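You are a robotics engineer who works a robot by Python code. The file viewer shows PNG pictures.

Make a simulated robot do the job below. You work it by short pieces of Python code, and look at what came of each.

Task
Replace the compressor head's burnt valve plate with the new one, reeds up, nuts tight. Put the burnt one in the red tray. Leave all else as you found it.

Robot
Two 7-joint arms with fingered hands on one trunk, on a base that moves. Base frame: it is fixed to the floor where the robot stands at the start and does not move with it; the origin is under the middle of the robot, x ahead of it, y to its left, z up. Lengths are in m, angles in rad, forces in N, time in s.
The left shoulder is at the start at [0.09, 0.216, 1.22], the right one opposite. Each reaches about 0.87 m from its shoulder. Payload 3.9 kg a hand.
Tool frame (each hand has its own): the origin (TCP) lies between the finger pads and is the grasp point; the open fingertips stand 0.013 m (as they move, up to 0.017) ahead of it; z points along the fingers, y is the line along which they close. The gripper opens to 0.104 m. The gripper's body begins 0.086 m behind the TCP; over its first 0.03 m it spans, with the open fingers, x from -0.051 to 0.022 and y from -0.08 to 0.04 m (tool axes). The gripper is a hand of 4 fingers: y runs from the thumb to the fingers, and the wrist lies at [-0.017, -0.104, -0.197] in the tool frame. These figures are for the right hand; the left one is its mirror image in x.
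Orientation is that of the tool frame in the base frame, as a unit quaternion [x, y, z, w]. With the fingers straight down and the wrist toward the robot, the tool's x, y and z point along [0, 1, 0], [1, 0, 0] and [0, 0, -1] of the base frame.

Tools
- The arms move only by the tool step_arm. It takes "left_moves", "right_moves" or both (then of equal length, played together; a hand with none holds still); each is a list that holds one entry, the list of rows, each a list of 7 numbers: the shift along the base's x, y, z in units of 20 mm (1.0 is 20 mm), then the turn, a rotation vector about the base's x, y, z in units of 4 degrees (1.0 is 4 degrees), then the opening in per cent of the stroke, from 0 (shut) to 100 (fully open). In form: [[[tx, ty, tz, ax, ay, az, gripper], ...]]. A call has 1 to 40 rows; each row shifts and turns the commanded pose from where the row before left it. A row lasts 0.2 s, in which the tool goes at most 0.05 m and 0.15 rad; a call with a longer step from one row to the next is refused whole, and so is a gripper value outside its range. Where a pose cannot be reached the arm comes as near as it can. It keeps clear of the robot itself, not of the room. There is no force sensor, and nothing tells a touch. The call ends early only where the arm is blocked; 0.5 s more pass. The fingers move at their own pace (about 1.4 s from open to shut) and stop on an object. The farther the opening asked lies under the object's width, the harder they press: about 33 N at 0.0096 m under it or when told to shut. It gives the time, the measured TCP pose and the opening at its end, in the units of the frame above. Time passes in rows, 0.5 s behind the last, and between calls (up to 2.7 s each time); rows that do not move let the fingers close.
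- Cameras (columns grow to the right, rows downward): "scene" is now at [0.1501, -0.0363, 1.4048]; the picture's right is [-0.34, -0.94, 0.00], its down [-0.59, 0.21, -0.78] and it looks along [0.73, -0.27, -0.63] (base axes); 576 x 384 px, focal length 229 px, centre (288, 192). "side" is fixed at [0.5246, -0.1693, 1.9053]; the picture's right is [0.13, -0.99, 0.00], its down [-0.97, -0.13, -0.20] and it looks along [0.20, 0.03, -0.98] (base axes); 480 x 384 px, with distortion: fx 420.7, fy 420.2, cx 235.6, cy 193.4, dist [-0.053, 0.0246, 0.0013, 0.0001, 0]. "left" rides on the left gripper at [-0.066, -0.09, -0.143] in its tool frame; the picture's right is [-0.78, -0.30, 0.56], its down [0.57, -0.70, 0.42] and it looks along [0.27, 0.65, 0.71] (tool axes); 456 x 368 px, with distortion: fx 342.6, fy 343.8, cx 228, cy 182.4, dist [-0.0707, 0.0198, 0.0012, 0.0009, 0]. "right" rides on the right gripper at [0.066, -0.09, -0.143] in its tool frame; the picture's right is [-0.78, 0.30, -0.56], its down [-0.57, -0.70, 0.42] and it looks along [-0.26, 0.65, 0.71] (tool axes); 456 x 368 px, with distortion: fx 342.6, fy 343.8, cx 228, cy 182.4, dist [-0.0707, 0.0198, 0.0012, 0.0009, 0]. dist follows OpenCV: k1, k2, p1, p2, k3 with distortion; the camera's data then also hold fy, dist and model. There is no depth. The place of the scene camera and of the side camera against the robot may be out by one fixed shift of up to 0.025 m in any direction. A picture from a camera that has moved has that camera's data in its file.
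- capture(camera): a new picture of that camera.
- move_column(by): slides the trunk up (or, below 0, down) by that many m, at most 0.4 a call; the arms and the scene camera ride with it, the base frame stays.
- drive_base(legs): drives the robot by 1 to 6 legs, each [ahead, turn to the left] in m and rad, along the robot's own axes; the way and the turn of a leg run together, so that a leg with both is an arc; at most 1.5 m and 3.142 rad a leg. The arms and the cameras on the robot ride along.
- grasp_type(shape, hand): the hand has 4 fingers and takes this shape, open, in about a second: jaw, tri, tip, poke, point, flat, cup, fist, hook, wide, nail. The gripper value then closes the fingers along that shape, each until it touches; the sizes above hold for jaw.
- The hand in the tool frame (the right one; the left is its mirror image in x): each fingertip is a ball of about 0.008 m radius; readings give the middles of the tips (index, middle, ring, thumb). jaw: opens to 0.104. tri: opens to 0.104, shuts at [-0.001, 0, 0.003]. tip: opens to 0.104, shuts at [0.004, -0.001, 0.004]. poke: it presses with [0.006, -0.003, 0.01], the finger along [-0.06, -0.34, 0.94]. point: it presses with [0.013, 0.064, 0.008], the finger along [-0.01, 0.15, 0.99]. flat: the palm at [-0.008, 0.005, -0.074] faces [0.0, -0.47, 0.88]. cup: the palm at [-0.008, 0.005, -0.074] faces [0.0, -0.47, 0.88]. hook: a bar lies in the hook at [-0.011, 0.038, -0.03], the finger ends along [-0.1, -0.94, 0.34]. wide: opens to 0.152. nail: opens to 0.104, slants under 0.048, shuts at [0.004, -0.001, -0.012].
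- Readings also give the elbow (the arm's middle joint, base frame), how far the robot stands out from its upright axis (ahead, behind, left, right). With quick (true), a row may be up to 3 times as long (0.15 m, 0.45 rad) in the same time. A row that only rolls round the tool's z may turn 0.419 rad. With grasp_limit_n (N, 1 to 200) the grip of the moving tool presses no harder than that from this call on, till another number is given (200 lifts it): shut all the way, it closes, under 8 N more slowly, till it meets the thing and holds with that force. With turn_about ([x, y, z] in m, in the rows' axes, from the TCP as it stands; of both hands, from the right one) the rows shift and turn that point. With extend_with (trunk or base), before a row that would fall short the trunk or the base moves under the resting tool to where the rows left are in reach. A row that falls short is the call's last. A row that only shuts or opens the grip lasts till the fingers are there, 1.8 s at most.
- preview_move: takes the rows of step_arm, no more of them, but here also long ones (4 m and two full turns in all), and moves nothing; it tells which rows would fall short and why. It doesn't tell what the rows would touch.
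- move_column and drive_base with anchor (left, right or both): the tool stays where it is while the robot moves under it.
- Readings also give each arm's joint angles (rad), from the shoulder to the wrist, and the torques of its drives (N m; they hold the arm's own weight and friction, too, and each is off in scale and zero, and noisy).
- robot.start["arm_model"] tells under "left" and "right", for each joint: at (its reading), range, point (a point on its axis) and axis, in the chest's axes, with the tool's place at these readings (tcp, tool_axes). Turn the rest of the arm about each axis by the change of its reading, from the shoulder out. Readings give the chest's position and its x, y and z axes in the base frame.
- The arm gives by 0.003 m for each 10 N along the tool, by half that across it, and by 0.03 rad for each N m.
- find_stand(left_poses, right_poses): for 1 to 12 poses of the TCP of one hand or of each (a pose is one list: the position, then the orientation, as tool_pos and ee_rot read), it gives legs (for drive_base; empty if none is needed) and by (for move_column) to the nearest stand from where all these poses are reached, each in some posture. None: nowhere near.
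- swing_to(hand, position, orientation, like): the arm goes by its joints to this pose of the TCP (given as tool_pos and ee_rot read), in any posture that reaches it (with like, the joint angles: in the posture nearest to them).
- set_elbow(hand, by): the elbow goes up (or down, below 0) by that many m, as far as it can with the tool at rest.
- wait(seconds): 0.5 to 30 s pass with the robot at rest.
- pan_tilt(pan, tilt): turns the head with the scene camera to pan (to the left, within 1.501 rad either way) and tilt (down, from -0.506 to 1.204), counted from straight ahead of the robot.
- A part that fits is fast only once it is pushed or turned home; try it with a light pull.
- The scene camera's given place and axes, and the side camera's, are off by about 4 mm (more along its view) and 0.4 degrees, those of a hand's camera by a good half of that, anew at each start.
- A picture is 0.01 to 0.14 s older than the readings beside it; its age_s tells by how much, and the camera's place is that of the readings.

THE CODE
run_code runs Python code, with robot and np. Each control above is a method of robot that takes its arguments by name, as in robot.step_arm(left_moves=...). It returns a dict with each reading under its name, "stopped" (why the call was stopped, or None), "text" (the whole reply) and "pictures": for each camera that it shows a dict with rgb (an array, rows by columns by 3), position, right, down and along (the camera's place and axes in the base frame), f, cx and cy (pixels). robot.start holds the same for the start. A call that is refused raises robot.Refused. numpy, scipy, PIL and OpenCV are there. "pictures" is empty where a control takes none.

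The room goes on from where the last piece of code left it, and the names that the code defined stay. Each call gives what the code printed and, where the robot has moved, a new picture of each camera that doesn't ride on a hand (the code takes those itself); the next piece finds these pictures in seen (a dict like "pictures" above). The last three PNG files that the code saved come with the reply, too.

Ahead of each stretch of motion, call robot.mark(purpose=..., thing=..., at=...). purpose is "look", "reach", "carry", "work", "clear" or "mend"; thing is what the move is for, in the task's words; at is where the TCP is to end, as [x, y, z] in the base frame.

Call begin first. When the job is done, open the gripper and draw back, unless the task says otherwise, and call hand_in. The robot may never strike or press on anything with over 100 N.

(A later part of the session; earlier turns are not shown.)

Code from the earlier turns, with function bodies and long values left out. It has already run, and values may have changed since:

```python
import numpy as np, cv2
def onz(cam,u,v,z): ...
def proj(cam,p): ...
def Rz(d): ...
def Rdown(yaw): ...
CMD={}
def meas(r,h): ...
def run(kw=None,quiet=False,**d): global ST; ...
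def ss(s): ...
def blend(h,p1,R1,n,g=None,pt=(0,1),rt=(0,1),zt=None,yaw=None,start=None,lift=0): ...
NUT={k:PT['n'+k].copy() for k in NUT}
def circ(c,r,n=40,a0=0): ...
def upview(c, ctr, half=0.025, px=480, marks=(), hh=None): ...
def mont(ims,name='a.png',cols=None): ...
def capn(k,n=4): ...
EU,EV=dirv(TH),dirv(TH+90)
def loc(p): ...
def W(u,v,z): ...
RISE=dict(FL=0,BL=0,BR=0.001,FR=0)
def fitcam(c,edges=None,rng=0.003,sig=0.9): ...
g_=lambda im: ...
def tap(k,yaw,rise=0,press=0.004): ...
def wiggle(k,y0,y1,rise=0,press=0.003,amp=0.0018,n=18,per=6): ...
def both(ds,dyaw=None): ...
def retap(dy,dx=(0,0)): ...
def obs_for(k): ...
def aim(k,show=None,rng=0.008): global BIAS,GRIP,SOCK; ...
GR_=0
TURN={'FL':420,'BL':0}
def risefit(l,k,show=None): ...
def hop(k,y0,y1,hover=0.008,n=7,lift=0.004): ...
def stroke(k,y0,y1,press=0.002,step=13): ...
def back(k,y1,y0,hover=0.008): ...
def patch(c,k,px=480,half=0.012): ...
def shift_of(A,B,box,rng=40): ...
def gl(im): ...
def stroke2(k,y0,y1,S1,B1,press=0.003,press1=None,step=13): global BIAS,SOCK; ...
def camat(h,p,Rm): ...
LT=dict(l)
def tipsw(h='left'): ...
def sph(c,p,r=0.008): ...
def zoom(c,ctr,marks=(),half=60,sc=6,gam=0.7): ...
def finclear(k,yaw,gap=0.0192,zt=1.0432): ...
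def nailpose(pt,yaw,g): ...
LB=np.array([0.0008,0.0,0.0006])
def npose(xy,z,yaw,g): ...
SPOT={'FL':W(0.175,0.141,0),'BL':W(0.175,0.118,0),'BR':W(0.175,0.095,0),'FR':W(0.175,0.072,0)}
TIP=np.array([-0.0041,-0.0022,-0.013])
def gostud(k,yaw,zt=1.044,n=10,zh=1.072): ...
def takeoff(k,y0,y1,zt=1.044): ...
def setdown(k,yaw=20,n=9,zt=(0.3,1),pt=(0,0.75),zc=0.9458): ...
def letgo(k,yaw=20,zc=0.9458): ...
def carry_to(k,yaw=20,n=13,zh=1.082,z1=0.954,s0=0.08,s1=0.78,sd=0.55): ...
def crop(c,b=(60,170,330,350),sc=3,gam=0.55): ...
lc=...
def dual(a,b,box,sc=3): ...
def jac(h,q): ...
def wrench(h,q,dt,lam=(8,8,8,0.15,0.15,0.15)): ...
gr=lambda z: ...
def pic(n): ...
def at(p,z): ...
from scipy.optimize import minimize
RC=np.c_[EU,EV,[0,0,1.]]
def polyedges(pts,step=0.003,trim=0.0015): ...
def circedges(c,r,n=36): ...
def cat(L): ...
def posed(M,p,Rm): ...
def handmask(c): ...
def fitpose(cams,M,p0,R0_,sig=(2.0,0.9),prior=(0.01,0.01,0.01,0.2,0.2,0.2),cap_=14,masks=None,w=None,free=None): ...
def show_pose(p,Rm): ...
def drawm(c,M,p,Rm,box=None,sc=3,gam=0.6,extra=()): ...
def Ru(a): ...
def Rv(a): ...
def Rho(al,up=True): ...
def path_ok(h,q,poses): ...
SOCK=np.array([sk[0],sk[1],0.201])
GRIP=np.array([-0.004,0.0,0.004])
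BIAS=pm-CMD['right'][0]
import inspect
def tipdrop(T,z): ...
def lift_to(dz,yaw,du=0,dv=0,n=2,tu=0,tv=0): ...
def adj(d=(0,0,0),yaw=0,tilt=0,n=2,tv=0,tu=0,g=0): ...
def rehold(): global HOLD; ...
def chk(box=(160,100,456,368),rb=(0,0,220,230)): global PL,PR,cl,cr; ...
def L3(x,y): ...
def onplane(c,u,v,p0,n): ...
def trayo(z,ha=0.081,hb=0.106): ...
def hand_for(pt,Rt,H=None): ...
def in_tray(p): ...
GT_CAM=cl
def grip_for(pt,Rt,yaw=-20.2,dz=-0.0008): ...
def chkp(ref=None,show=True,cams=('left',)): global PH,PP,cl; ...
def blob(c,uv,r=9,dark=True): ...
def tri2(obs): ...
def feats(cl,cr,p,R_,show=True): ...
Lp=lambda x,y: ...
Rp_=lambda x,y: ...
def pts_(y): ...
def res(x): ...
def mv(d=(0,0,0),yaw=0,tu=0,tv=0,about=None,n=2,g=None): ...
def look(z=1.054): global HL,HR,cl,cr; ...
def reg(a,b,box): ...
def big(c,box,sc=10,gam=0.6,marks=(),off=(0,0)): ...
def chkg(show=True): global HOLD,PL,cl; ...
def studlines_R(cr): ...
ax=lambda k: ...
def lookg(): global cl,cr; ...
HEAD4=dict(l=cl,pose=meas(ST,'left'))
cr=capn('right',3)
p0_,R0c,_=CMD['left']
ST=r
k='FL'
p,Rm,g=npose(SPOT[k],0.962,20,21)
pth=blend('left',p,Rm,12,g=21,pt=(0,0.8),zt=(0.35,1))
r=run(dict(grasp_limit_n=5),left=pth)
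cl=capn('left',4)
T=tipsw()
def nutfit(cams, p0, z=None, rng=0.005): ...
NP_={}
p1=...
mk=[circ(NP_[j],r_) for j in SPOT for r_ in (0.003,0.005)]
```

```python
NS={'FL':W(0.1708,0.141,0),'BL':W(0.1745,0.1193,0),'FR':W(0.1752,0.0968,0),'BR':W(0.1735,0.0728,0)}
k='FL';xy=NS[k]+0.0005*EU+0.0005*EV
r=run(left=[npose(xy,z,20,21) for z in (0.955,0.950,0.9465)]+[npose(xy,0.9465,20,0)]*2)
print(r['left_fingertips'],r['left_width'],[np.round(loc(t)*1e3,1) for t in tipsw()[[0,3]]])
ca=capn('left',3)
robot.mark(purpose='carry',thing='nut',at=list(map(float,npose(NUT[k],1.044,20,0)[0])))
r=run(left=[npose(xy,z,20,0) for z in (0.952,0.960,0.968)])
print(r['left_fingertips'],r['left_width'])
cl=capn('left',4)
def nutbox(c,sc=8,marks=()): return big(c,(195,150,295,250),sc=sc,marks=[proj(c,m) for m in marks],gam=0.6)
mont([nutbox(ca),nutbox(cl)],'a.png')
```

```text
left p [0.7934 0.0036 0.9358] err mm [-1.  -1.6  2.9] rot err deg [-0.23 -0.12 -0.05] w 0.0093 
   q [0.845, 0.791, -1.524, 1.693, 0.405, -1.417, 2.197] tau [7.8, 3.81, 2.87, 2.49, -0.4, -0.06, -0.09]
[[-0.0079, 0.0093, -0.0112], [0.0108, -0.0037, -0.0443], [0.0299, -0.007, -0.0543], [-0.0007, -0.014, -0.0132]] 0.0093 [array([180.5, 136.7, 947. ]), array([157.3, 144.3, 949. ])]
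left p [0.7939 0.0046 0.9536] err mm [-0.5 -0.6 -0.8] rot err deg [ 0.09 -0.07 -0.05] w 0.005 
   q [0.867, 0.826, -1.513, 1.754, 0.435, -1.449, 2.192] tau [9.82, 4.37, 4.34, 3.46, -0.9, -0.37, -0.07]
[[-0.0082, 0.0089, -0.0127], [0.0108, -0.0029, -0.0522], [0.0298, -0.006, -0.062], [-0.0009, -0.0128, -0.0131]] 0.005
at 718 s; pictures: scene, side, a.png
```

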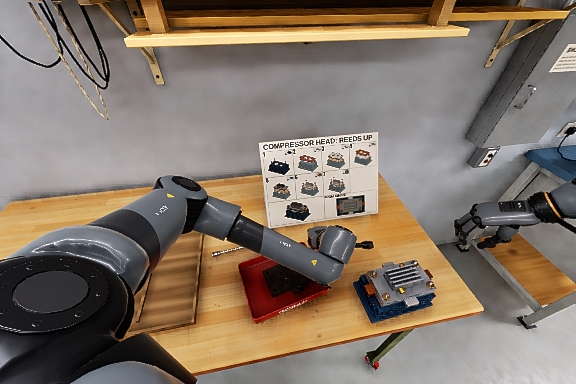

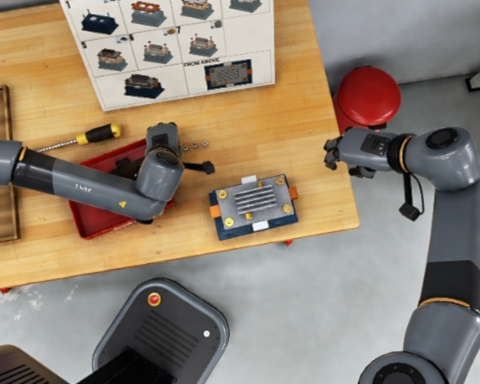

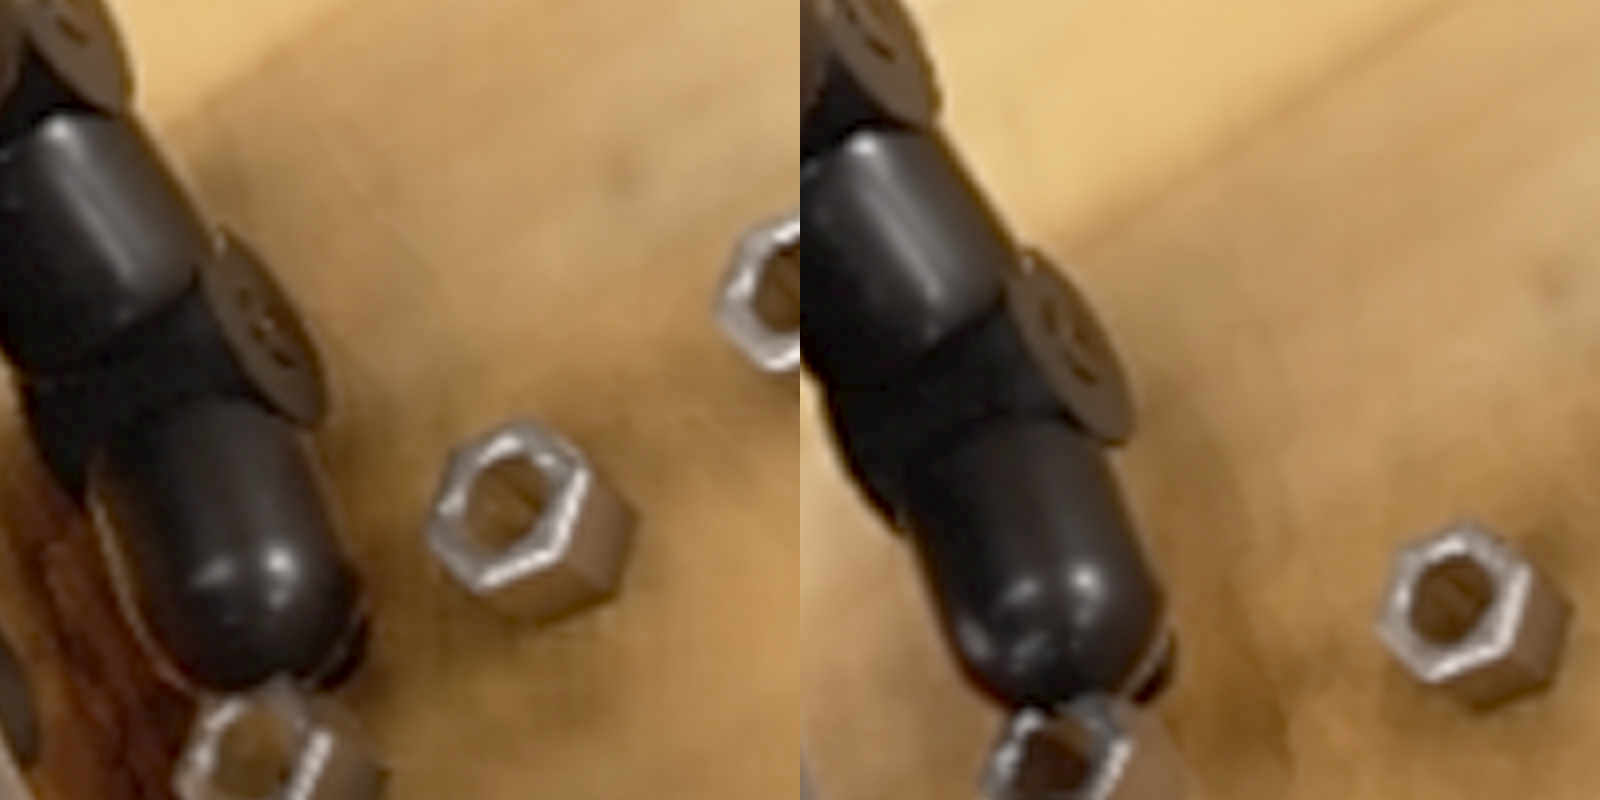

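```python
def nutbox(c,sc=8,marks=()): return big(c,(180,200,290,310),sc=sc,marks=[proj(c,m) for m in marks],gam=0.6)
pm,Rm=meas(ST,'left')
def hexm(p,Rm,h=0.008,a0=0):
    a=np.radians(np.arange(7)*60+a0);H=0.00577*np.c_[np.cos(a),np.sin(a),0*a]
    return [p+H@Rm.T,p+(H+[0,0,-h])@Rm.T,p+circ([0,0,0],0.003)@Rm.T]
pa,sa=nutfit([ca],at(NS['FL'],0.947),z=1);print(np.round(loc(pa)*1e3,1),sa)
pt=pm+Rm@TIP
pn_,sn=nutfit([cl],pt+[0,0,-0.002],z=1);print(np.round(Rm.T@(pn_-pm)*1e3,1),sn)
mont([nutbox(ca,marks=hexm(pa,RC,a0=30)),nutbox(cl,marks=hexm(pn_,RC,a0=30))],'a.png')
```

```text
[169.6 141.5 947. ] 0.844703733921051
[ -2.9  -0.8 -11. ] 0.9071771502494812
at 718 s; pictures: a.png
```

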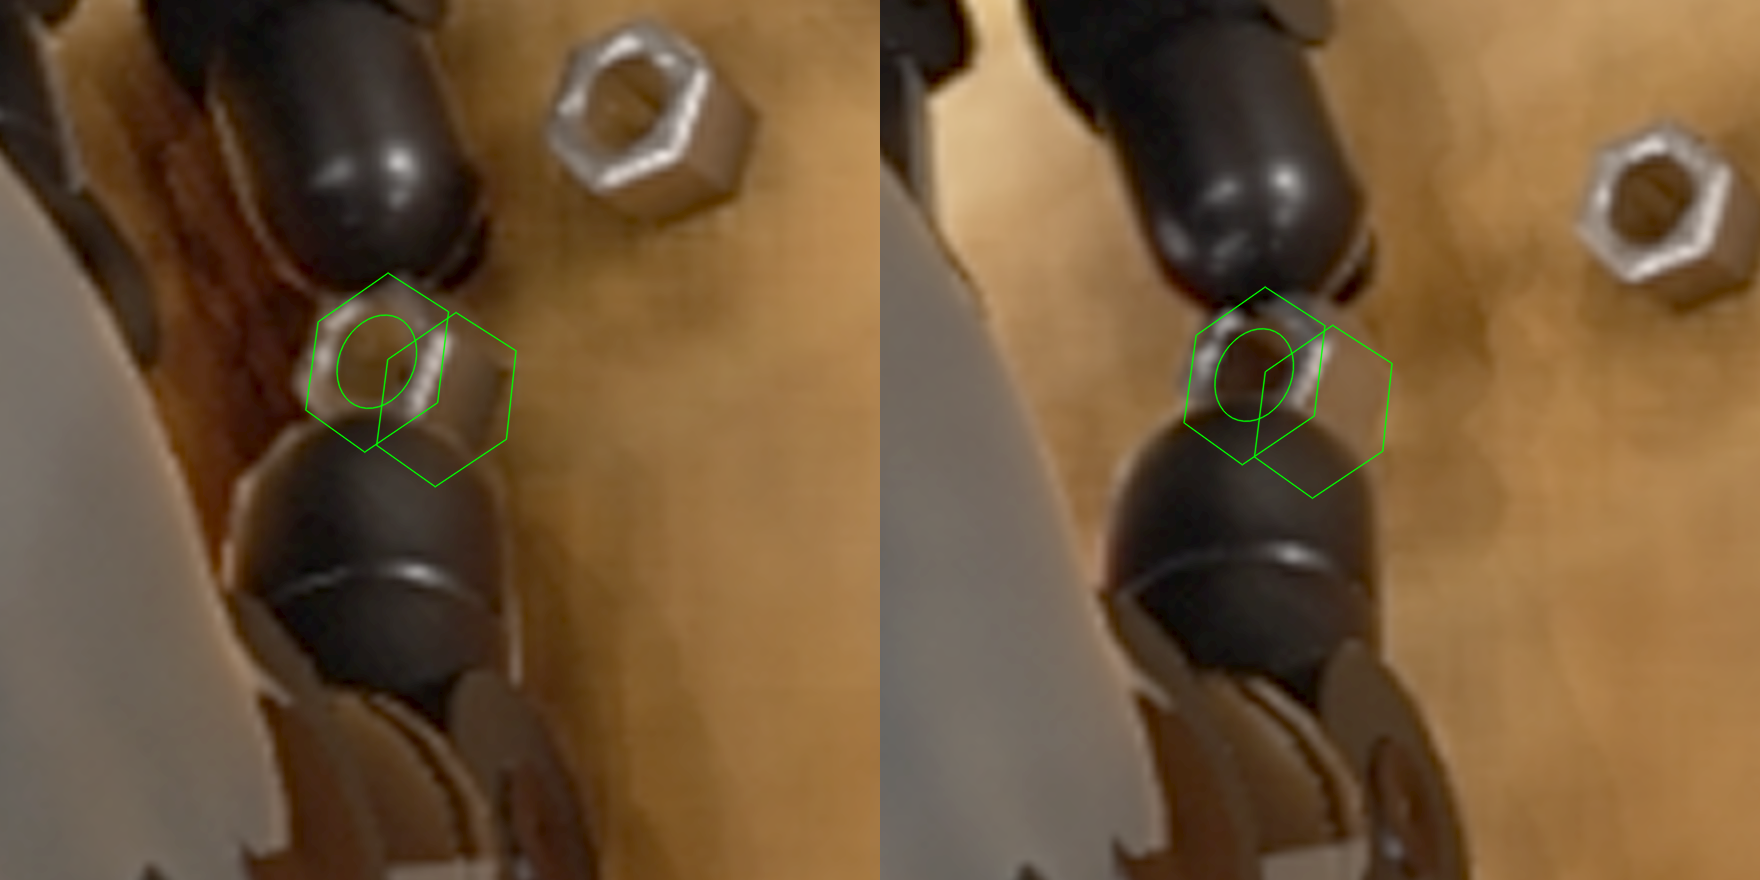

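```python
NH=np.array([-0.0031,-0.0002,-0.011])
def hpose(xy,z,yaw,g=0):
    Rm=Rdown(yaw);return (np.r_[xy[0],xy[1],z]-Rm@NH-LB,Rm,g)
def tostud(k,yaw,n=14,zh=1.078,z1=1.0545):
    p0,Ra,g=CMD['left'];t0=p0+Ra@NH+LB;y0=np.degrees(np.arctan2(Ra[1,1],Ra[0,1]));out=[]
    for i in range(1,n+1):
        s=i/n;a=ss((s-0.17)/(0.88-0.17));z=t0[2]+(zh-t0[2])*ss(s/0.5)+(z1-zh)*ss((s-0.76)/0.24)
        out.append(hpose(t0[:2]+(NUT[k][:2]-t0[:2])*a,z,y0+(yaw-y0)*a))
    return out
k='FL';YW=32
pth=tostud(k,YW,n=16)
for p_,R_,g in pth: print(np.round(loc(p_+R_@NH)*1e3).astype(int),end=' ')
r=run(left=pth)
def nutlook(k,dz=0.0):
    global cl,cr,lc
    print(ST['left_fingertips'][0],ST['left_fingertips'][3],ST['left_width'])
    cl=capn('left',4);cr=capn('right',4);pm,Rm=meas(ST,'left')
    lc,d,f=fitcam(cl,rng=0.003,sig=0.8);rc,dr,fr=fitcam(cr,rng=0.004)
    pn=pm+d+Rm@NH;print('fix',np.round(d*1e3,1),round(f),np.round(dr*1e3,1),round(fr),'nut-stud',np.round((loc(pn)-loc(NUT[k]))*1e3,1))
    mk=[circ(pn,0.003),circ(pn,0.0055),circ(pn-[0,0,0.007],0.0055),circ(at(NUT[k],1.0425),0.0022),circ(at(NUT[k],1.0325),0.0093),np.array([at(NUT[k],1.0325),at(NUT[k],1.06)])]
    ims=[g_(upview(c,at(NUT[k],1.045+dz),half=0.016,px=440,marks=m,hh=0.016)) for c in (lc,rc) for m in ((),mk)]
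    mont(ims,'a.png');return pn
pn=nutlook(k)
```

```text
[173 143 973] [173 143 987] [ 171  142 1003] [ 160  138 1021] [ 144  132 1040] [ 125  124 1056] [ 104  115 1069] [  80  106 1077] [  57   97 1077] [  34   88 1077] [  12   79 1077] [  -6   72 1077] [ -21   66 1074] [ -30   62 1066] [ -31   62 1059] [ -31   62 1054] left p [ 0.6325 -0.1427  1.0421] err mm [ 0.  -0.1 -0.8] rot err deg [ 0.01  0.26 -0.15] w 0.005 
   q [1.204, 0.358, -1.569, 1.792, 0.899, -1.922, 2.697] tau [9.67, 1.8, 4.68, 2.41, -0.93, -0.45, -0.07]
[-0.0082, 0.0089, -0.0127] [-0.0002, -0.0127, -0.0127] 0.005
fix [1.5 1.2 0. ] 19 [-0.5 -0.8  0. ] 17 nut-stud [ 1.1  0.7 11.5]
at 721 s; pictures: scene, side, a.png
```

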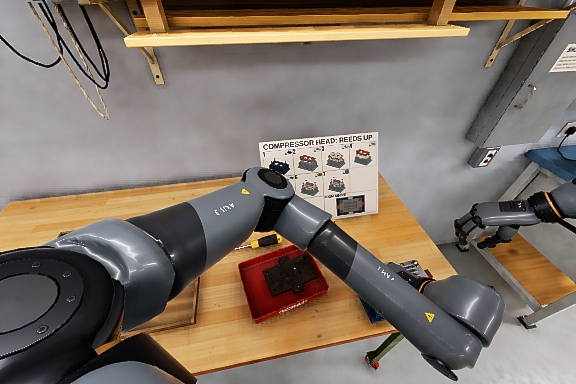

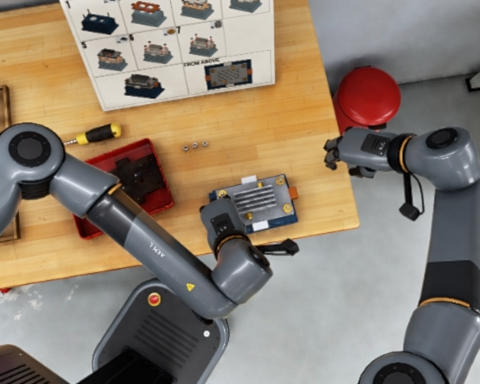

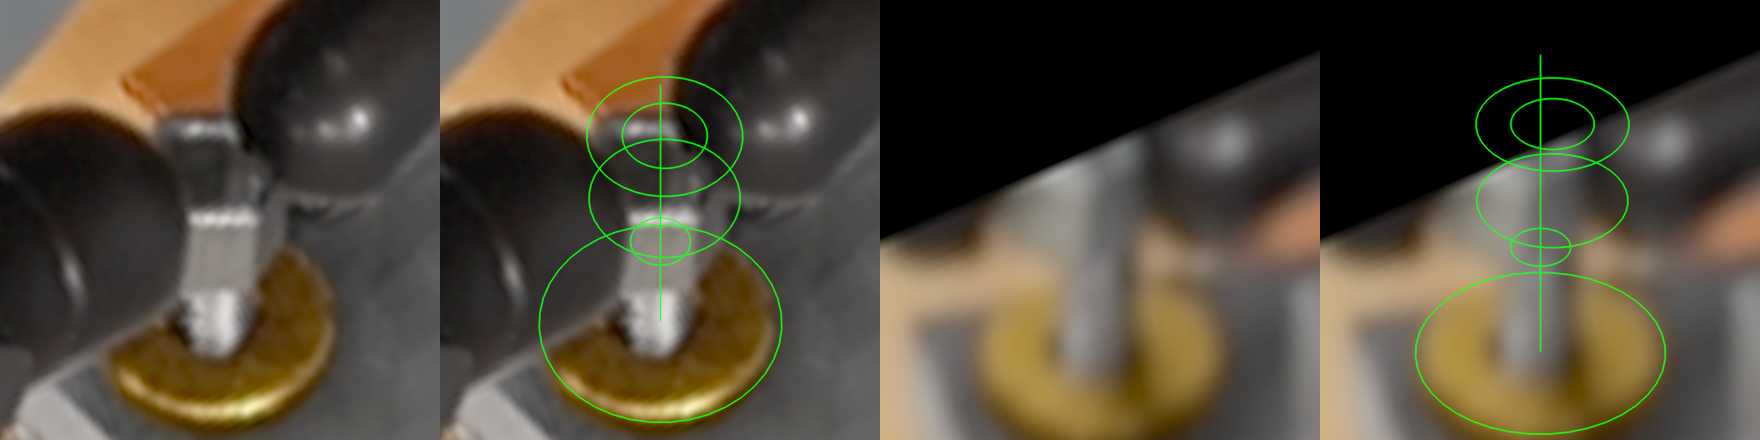

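```python
pm,Rm=meas(ST,'left');pn0=pm+Rm@NH
mont([nutbox(ca),nutbox(cl,marks=hexm(pn0,Rz(YW),h=0.007,a0=30))],'a.png')
mont([big(cr,(20,0,90,50),sc=14)],'b.png')
```

```text
at 721 s; pictures: a.png, b.png
```

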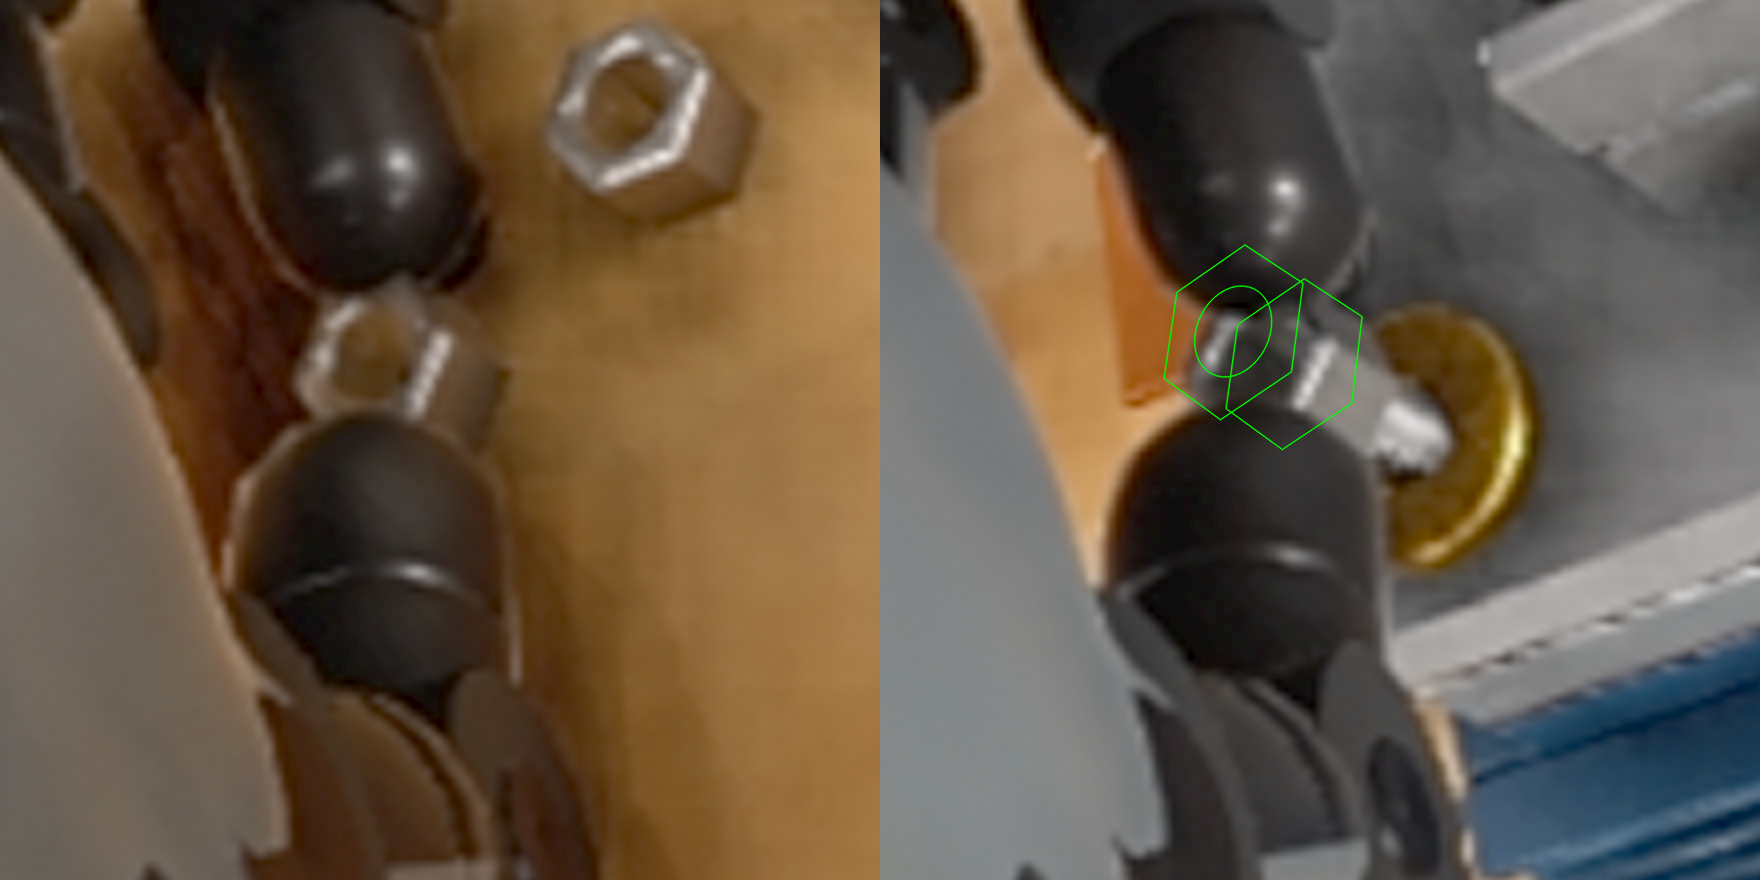

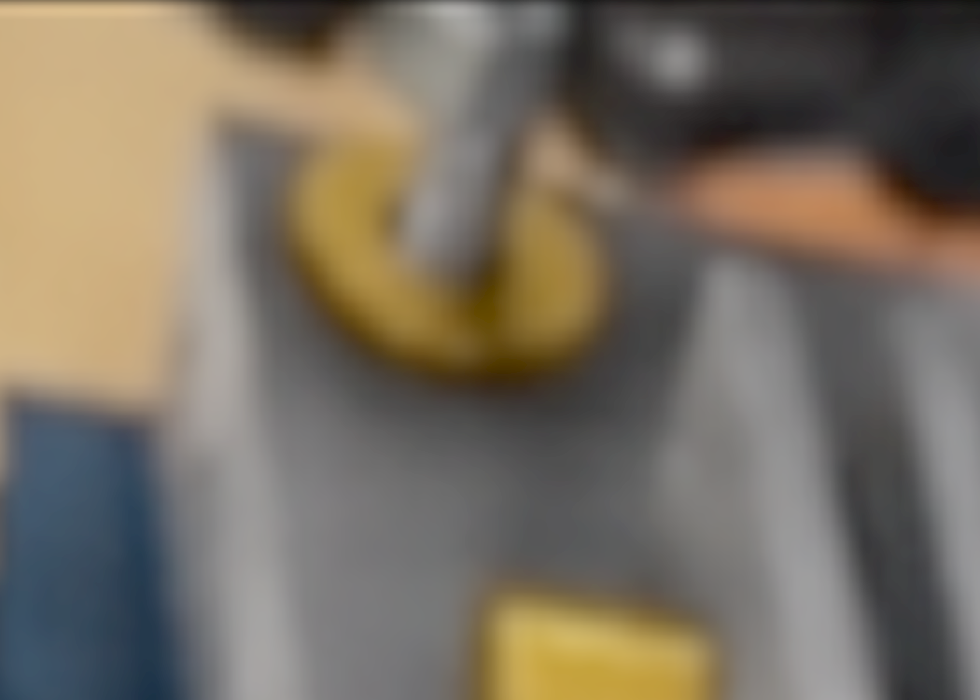

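```python
def handpose(c,T=LT):
    Rc=np.c_[c['right'],c['down'],c['along']];Rt_=np.c_[T['right'],T['down'],T['along']];Rm=Rc@np.linalg.inv(Rt_)
    U,S_,Vt=np.linalg.svd(Rm);Rm=U@Vt
    return c['position']-Rm@np.array(T['position']),Rm
def inhand(c,uv,zt=-0.011):
    pm,Rm=handpose(c);return Rm.T@(onplane(c,*uv,pm+Rm@[0,0,zt],Rm[:,2])-pm)
print(handpose(cl)[0]-meas(ST,'left')[0])
print(inhand(ca,(180+372/8,200+350/8))*1e3,inhand(cl,(180+(1256-880)/8,200+360/8))*1e3)
pa=onz(ca,180+372/8,200+350/8,0.9472);pm_,Rm_=handpose(ca);print(np.round(Rm_.T@(pa-pm_)*1e3,1),np.round(loc(pa)*1e3,1))
def nutlook(k,dz=0.0,new=True):
    global cl,cr,lc
    print(ST['left_fingertips'][0],ST['left_fingertips'][3],ST['left_width'])
    if new: cl=capn('left',4);cr=capn('right',4)
    lc,d,f=fitcam(cl,rng=0.003,sig=0.8);rc,dr,fr=fitcam(cr,rng=0.004);pm,Rm=handpose(lc)
    pn=pm+Rm@NH;print('fix',np.round(d*1e3,1),round(f),np.round(dr*1e3,1),round(fr),'nut-stud',np.round((loc(pn)-loc(NUT[k]))*1e3,1))
    mk=[circ(pn,0.003),circ(pn,0.0055),circ(pn-[0,0,0.007],0.0055),circ(at(NUT[k],1.0425),0.0022),circ(at(NUT[k],1.0325),0.0093),np.array([at(NUT[k],1.0325),at(NUT[k],1.06)])]
    ims=[g_(upview(c,at(NUT[k],1.045+dz),half=0.016,px=440,marks=m,hh=0.016)) for c in (lc,rc) for m in ((),mk)]
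    mont(ims,'a.png');return pn
NH=inhand(cl,(180+(1256-880)/8,200+360/8))
pn=nutlook('FL')
```

```text
[-0.0014 -0.0006  0.0025]
[ -5.3126  -2.3191 -11.    ] [ -5.3424  -3.0962 -11.    ]
[ -5.   -1.9 -10.3] [170.3 141.4 947.2]
[-0.0082, 0.0089, -0.0127] [-0.0002, -0.0127, -0.0127] 0.005
fix [1.5 1.2 0. ] 19 [-0.5 -0.8  0. ] 17 nut-stud [-2.9 -2.1 13.9]
at 721 s; pictures: a.png
```

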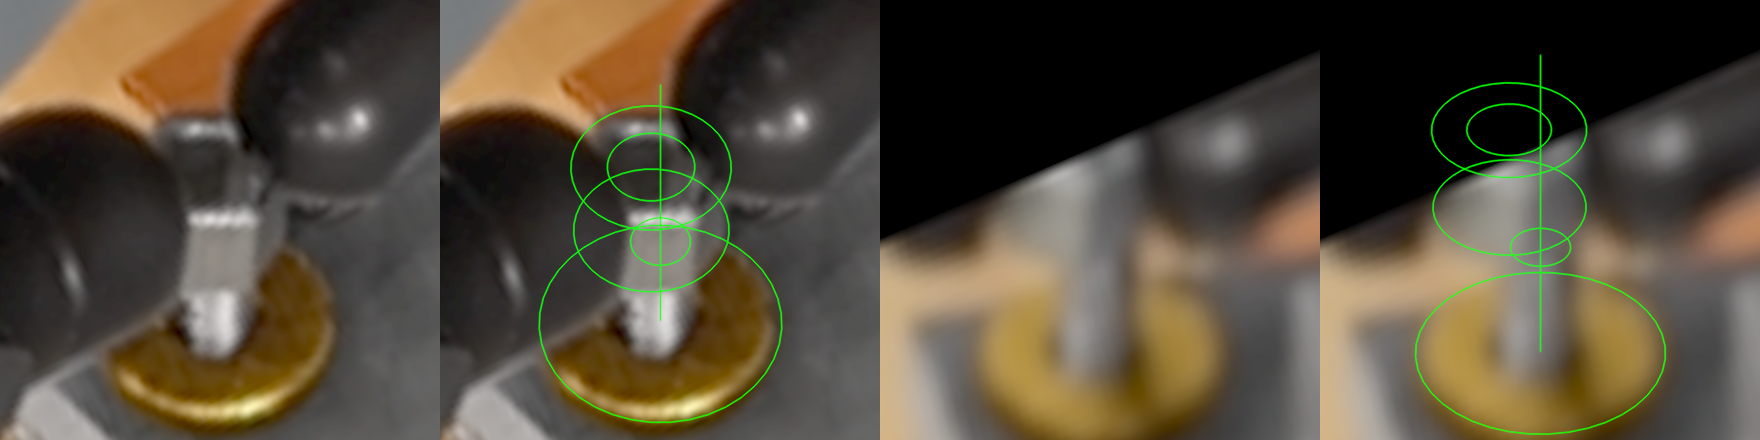

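```python
r=run(left=mv((2.7,2.2,-3.5),n=2));TAU1=np.array(ST['left_joint torques'])
pn=nutlook('FL')
```

```text
left p [ 0.6344 -0.1393  1.0384] err mm [ 0.2  0.3 -1. ] rot err deg [ 0.01  0.26 -0.25] w 0.005 
   q [1.197, 0.365, -1.576, 1.796, 0.89, -1.915, 2.697] tau [9.55, 2.75, 4.71, 3.15, -0.9, -0.45, -0.04]
[-0.0082, 0.0089, -0.0127] [-0.0002, -0.0127, -0.0127] 0.005
fix [1.9 1.  0. ] 19 [-0.6 -1.   0. ] 18 nut-stud [0.1 1.  8.9]
at 722 s; pictures: scene, side, a.png
```

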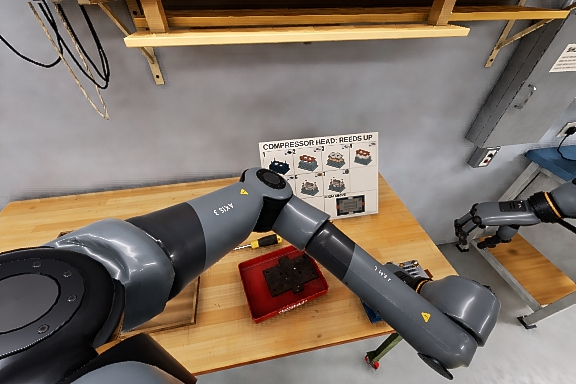

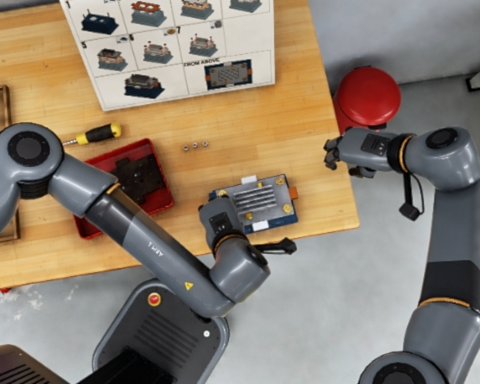

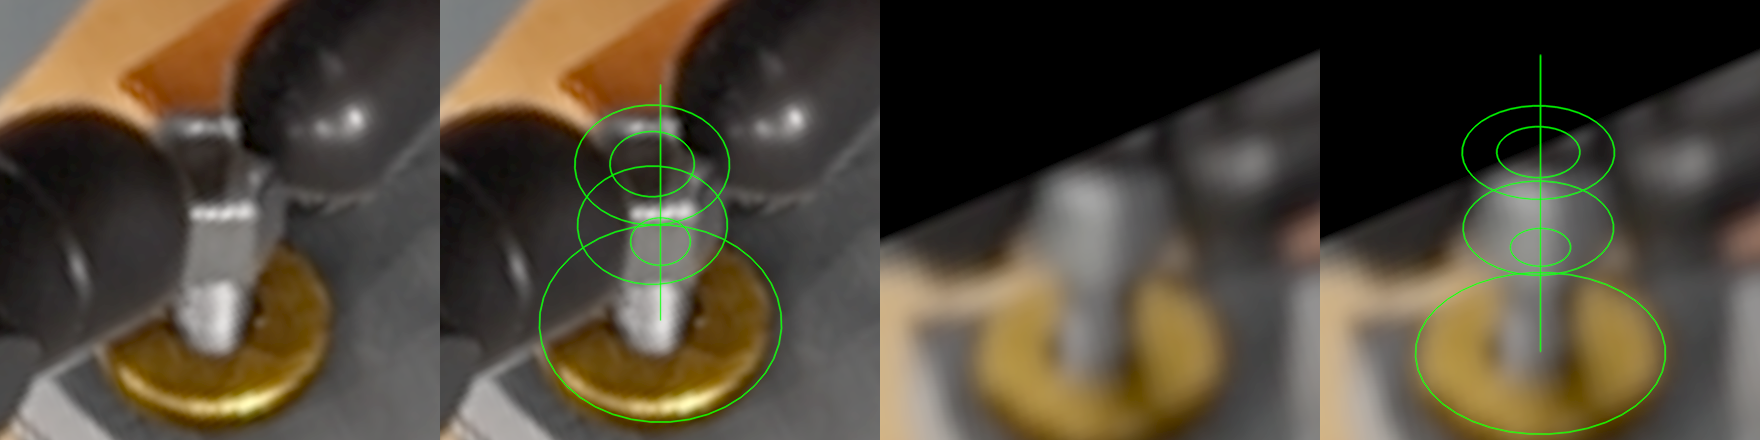

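```python
robot.mark(purpose='work',thing='nut',at=list(map(float,CMD['left'][0]+[0,0,-0.0055])))
def seat(k,dz,tw,n=3,d=(0,0)):
    p,Rm,g=CMD['left'];c=p+Rm@NH+(d[0]*EU+d[1]*EV)*1e-3;out=[]
    for a in np.linspace(0,1,n+1)[1:]: out.append((c+[0,0,-dz*1e-3*a]-Rm@NH,Rm,0))
    c=c+[0,0,-dz*1e-3];m=int(np.ceil(abs(tw)/7.5))
    for a in np.linspace(0,1,m+1)[1:]: R_=Rz(tw*a)@Rm;out.append((c-R_@NH,R_,0))
    return out
r=run(left=seat('FL',5.5,-12,d=(0,-0.3)))
print(wrench('left',r['left_joint angles'],np.array(r['left_joint torques'])-TAU1)[0])
pn=nutlook('FL');mont([nutbox(cl)],'b.png')
```

```text
left p [ 0.6348 -0.1412  1.0326] err mm [-0.8 -1.3 -1.3] rot err deg [-0.15  0.38  0.11] w 0.0049 
   q [1.218, 0.421, -1.642, 1.864, 0.794, -1.81, 2.559] tau [9.49, 2.84, 4.47, 3.11, -0.82, -0.38, -0.07]
[ 0.12 -0.08 -0.65  0.01  0.02 -0.02]
[-0.0082, 0.0089, -0.0127] [-0.0005, -0.0128, -0.0128] 0.0049
fix [ 0.5 -0.9  0. ] 17 [-0.4 -0.7  0. ] 17 nut-stud [-1.  -0.8  5.4]
at 724 s; pictures: scene, side, a.png, b.png
```

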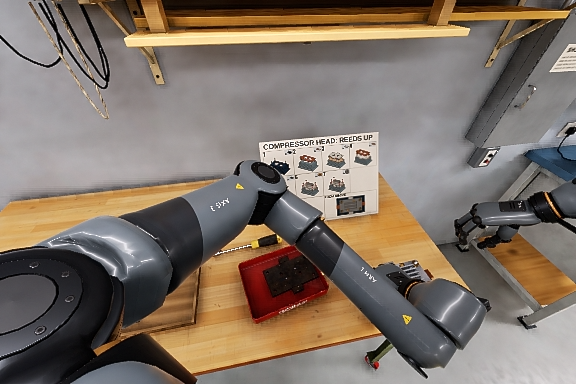

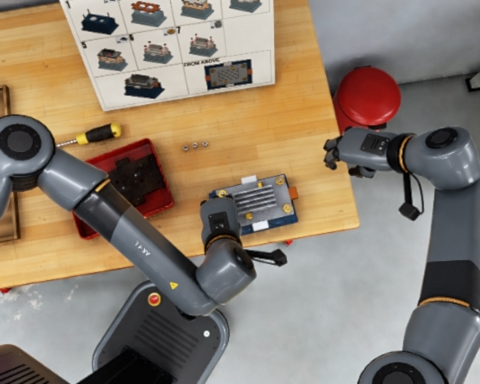

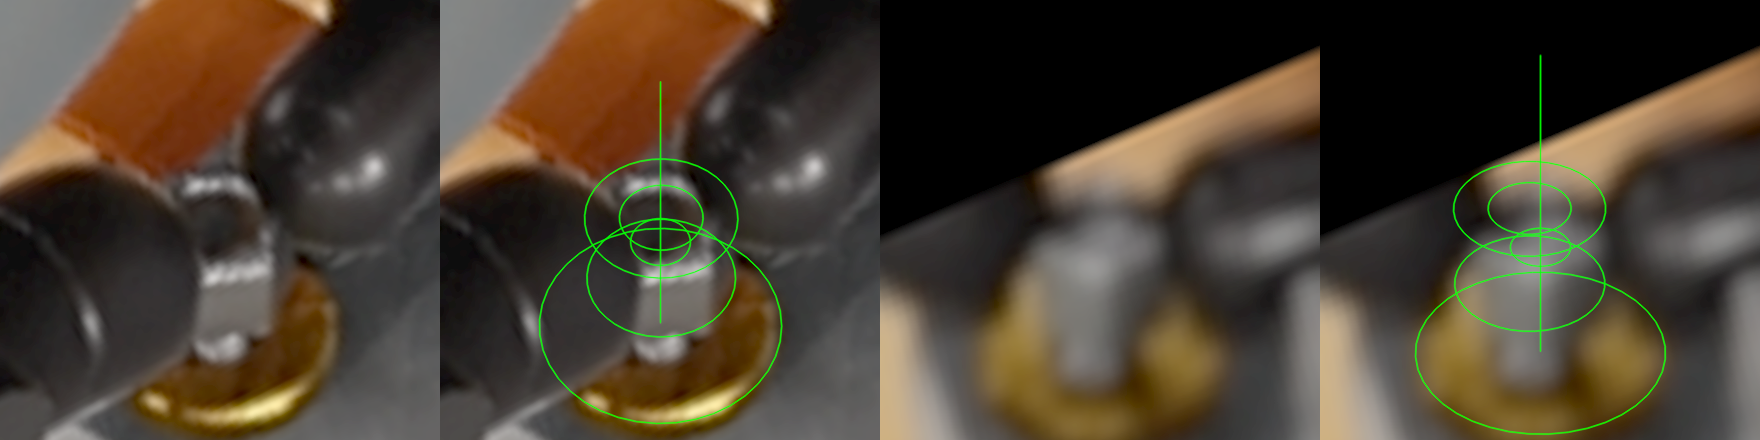

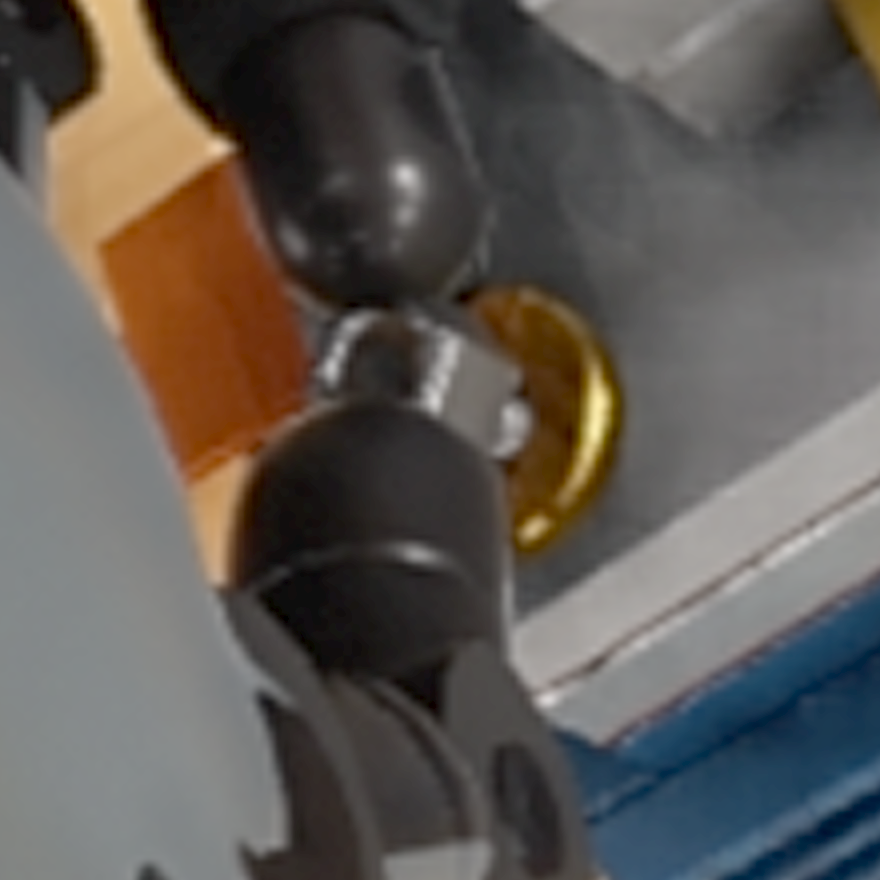

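```python
r=run(left=seat('FL',1.8,0,n=1))
print(wrench('left',r['left_joint angles'],np.array(r['left_joint torques'])-TAU1)[0])
c1=capn('left',3)
p0_,R0c,_=CMD['left']
robot.mark(purpose='clear',thing='nut',at=list(map(float,p0_+[0,0,0.03])))
r=run(left=[(p0_,R0c,21),(p0_+[0,0,0.005],R0c,21),(p0_+[0,0,0.016],R0c,21)])
cl=capn('left',4);cr=capn('right',4)
def restlook(k,cl,cr,extra=()):
    lc,d,f=fitcam(cl,rng=0.003,sig=0.8);rc,dr,fr=fitcam(cr,rng=0.004)
    mk=[circ(NUT[k]+[0,0,0.004],0.0055),circ(at(NUT[k],1.0325),0.0093)]
    return [g_(upview(c,at(NUT[k],1.04),half=0.014,px=380,marks=m)) for c in (lc,rc) for m in ((),mk)]+list(extra)
mont(restlook('FL',cl,cr,[cv2.resize(nutbox(c1),(380,380))]),'a.png')
```

```text
left p [ 0.6349 -0.1413  1.0321] err mm [-0.7 -1.4  0. ] rot err deg [-0.31  0.36  0.2 ] w 0.005 
   q [1.218, 0.419, -1.642, 1.862, 0.794, -1.81, 2.56] tau [9.09, 2.48, 4.45, 2.39, -0.85, -0.27, -0.06]
[ 0.49 -1.55 -2.23  0.1  -0.03  0.01]
left p [ 0.6363 -0.1396  1.0484] err mm [0.7 0.3 0.3] rot err deg [-0.31  0.36  0.2 ] w 0.0217 
   q [1.239, 0.436, -1.627, 1.894, 0.819, -1.827, 2.562] tau [9.95, 2.57, 4.93, 2.57, -0.87, -0.5, -0.06]
at 726 s; pictures: scene, side, a.png
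```

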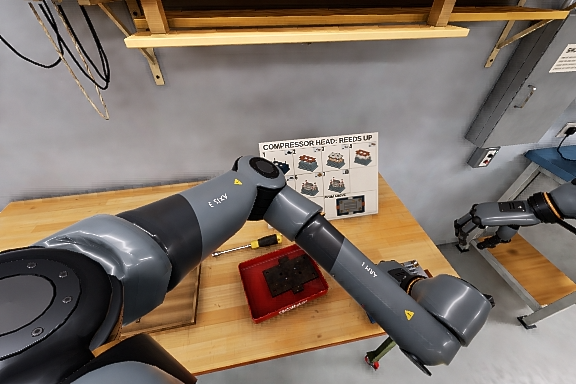

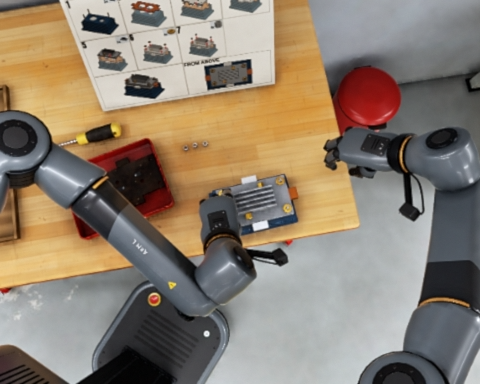

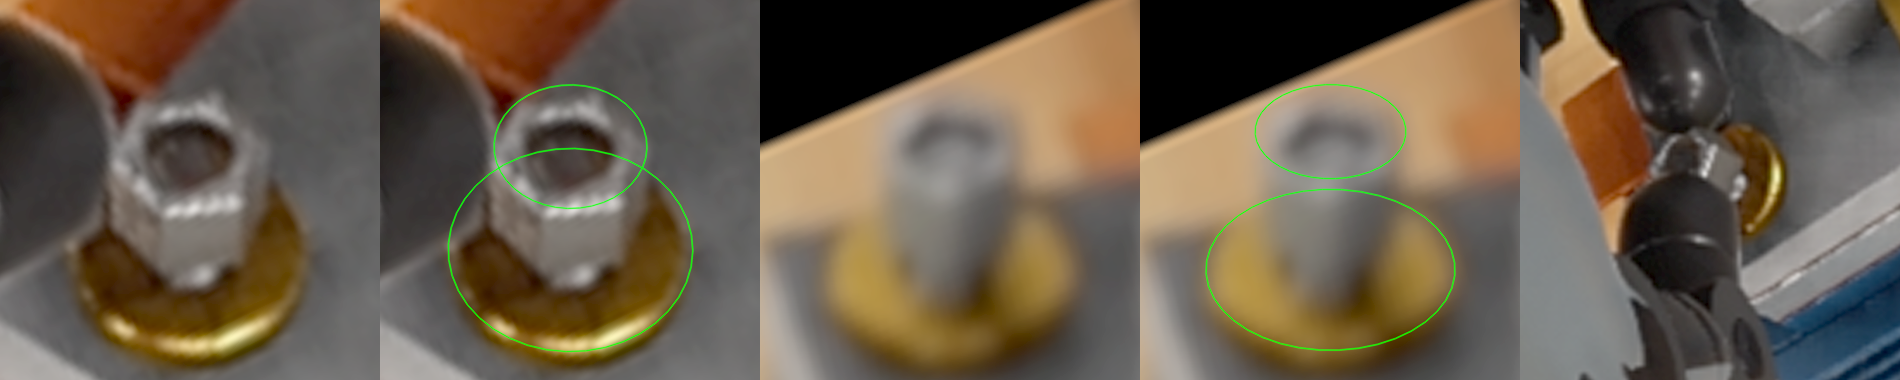

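```python
def tonut(xy,n=13,zh=1.072,yaw=20):
    p0,Ra,g=CMD['left'];t0=p0+Ra@TIP+LB;y0=np.degrees(np.arctan2(Ra[1,1],Ra[0,1]));out=[]
    for i in range(1,n+1):
        s=i/n;a=ss((s-0.06)/(0.8-0.06));z=t0[2]+(zh-t0[2])*ss(s/0.16)+(0.958-zh)*ss((s-0.5)/0.5)
        out.append(npose(t0[:2]+(xy[:2]-t0[:2])*a,z,y0+(yaw-y0)*ss(s/0.85),21))
    return out
def picknut(k,n=13,zh=1.072):
    global cl,ca,NH
    xy=NS[k]+0.0008*EU+0.0005*EV
    robot.mark(purpose='reach',thing='nut',at=list(map(float,npose(xy,0.9465,20,21)[0])))
    pth=tonut(xy,n,zh)
    print(' '.join(str(np.round(loc(p_+R_@TIP)*1e3).astype(int)) for p_,R_,g in pth))
    r=run(dict(grasp_limit_n=5),left=pth+[npose(xy,z,20,21) for z in (0.951,0.947)]+[npose(xy,0.9468,20,21),npose(xy,0.9468,20,0),npose(xy,0.9468,20,0)])
    print(r['left_fingertips'][0],r['left_fingertips'][3],r['left_width']);ca=capn('left',2)
    robot.mark(purpose='carry',thing='nut',at=list(map(float,npose(NUT[k],1.044,20,0)[0])))
    r=run(left=[npose(xy,z,20,0) for z in (0.952,0.960,0.968)])
    print(r['left_fingertips'][0],r['left_fingertips'][3],r['left_width']);cl=capn('left',4);pm,Rm=handpose(cl)
    mont([nutbox(ca),nutbox(cl,marks=hexm(pm+Rm@NH,RC,h=0.007,a0=30))],'a.png')
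picknut('BL')
```

```text
[ -28   63 1066] [ -15   67 1071] [   5   72 1071] [  29   79 1071] [  56   87 1071] [  84   95 1071] [ 111  102 1067] [ 136  109 1052] [ 157  115 1032] [ 171  119 1009] [175 120 986] [175 120 968] [175 120 957]
left p [ 0.8068 -0.0144  0.9362] err mm [ 1.  -0.8  3. ] rot err deg [ 0.03 -0.16  0.2 ] w 0.0081 
   q [1.077, 0.745, -1.765, 1.635, 0.579, -1.323, 2.327] tau [9.39, 4.5, 3.18, 1.72, -0.4, -0.24, -0.08]
[-0.008, 0.0085, -0.0124] [-0.0007, -0.0132, -0.0134] 0.0081
left p [ 0.805  -0.0135  0.9544] err mm [-0.8  0.1  0. ] rot err deg [0.16 0.03 0.2 ] w 0.0047 
   q [1.094, 0.782, -1.742, 1.698, 0.595, -1.358, 2.313] tau [10.83, 5.01, 4.5, 1.73, -0.88, -0.44, 0.03]
[-0.008, 0.0085, -0.0124] [-0.0001, -0.0131, -0.013] 0.0047
at 731 s; pictures: scene, side, a.png
```

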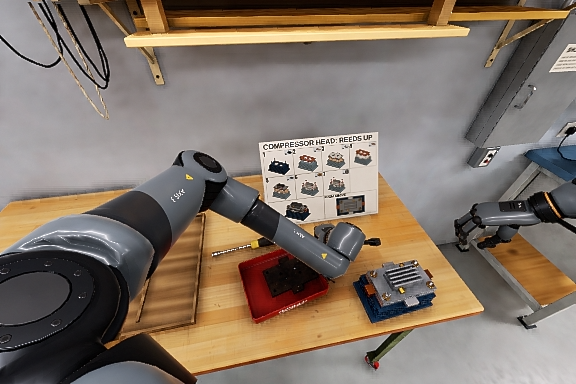

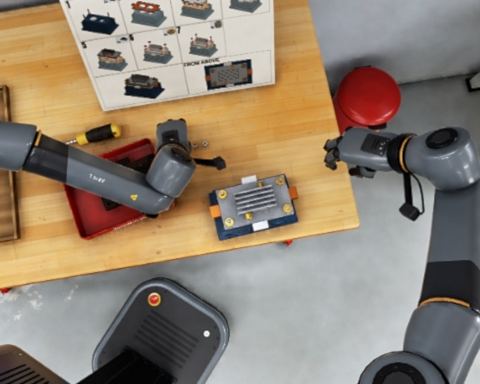

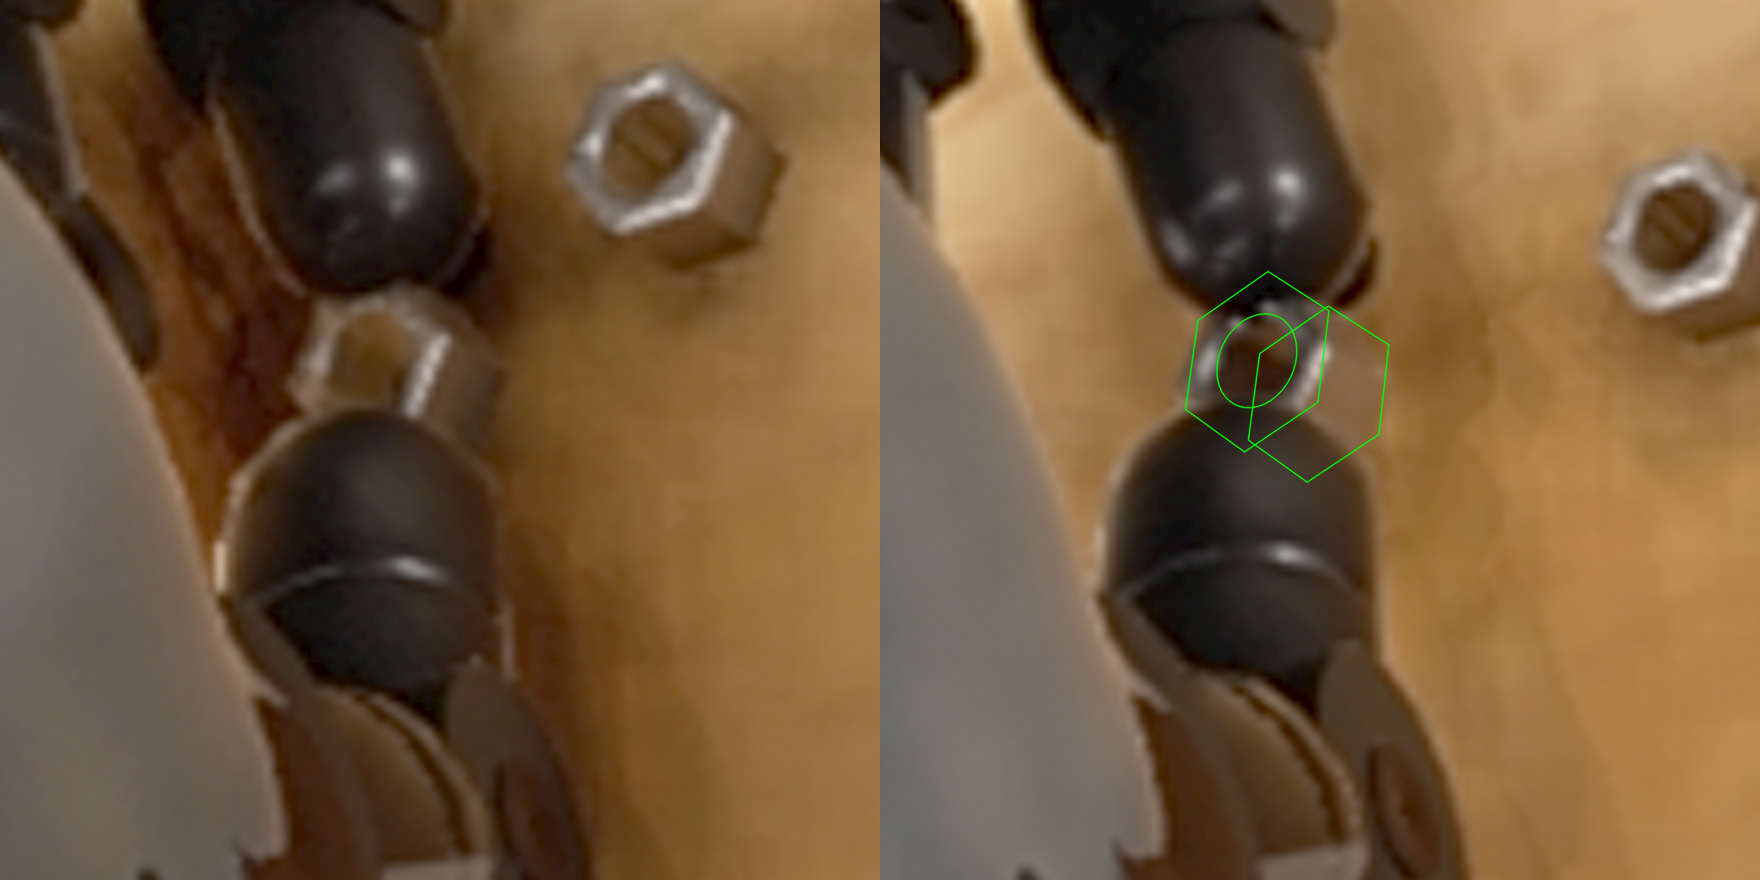

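```python
k='BL'
pth=tostud(k,28,n=14,zh=1.072,z1=1.0535)
print(' '.join(str(np.round(loc(p_+R_@NH)*1e3).astype(int)) for p_,R_,g in pth))
r=run(left=pth);TAU1=np.array(ST['left_joint torques'])
pn=nutlook(k)
```

```text
[174 119 975] [174 119 990] [ 169  117 1008] [ 159  113 1028] [ 144  107 1047] [ 127  101 1062] [ 108   93 1071] [  89   86 1071] [  71   78 1071] [  54   72 1071] [  40   67 1070] [  31   63 1064] [  29   62 1057] [  29   62 1053]
left p [ 0.6894 -0.1185  1.0417] err mm [-0.8 -0.7 -0.2] rot err deg [-0.16 -0.04 -0.1 ] w 0.0047 
   q [1.229, 0.511, -1.611, 1.82, 0.845, -1.787, 2.562] tau [10.38, 3.33, 4.88, 2.51, -1.01, -0.38, -0.01]
[-0.008, 0.0085, -0.0124] [-0.0001, -0.0131, -0.013] 0.0047
fix [1.3 1.7 0. ] 20 [-0.5 -0.8  0. ] 18 nut-stud [-0.4  0.6 12.8]
at 734 s; pictures: scene, side, a.png
```

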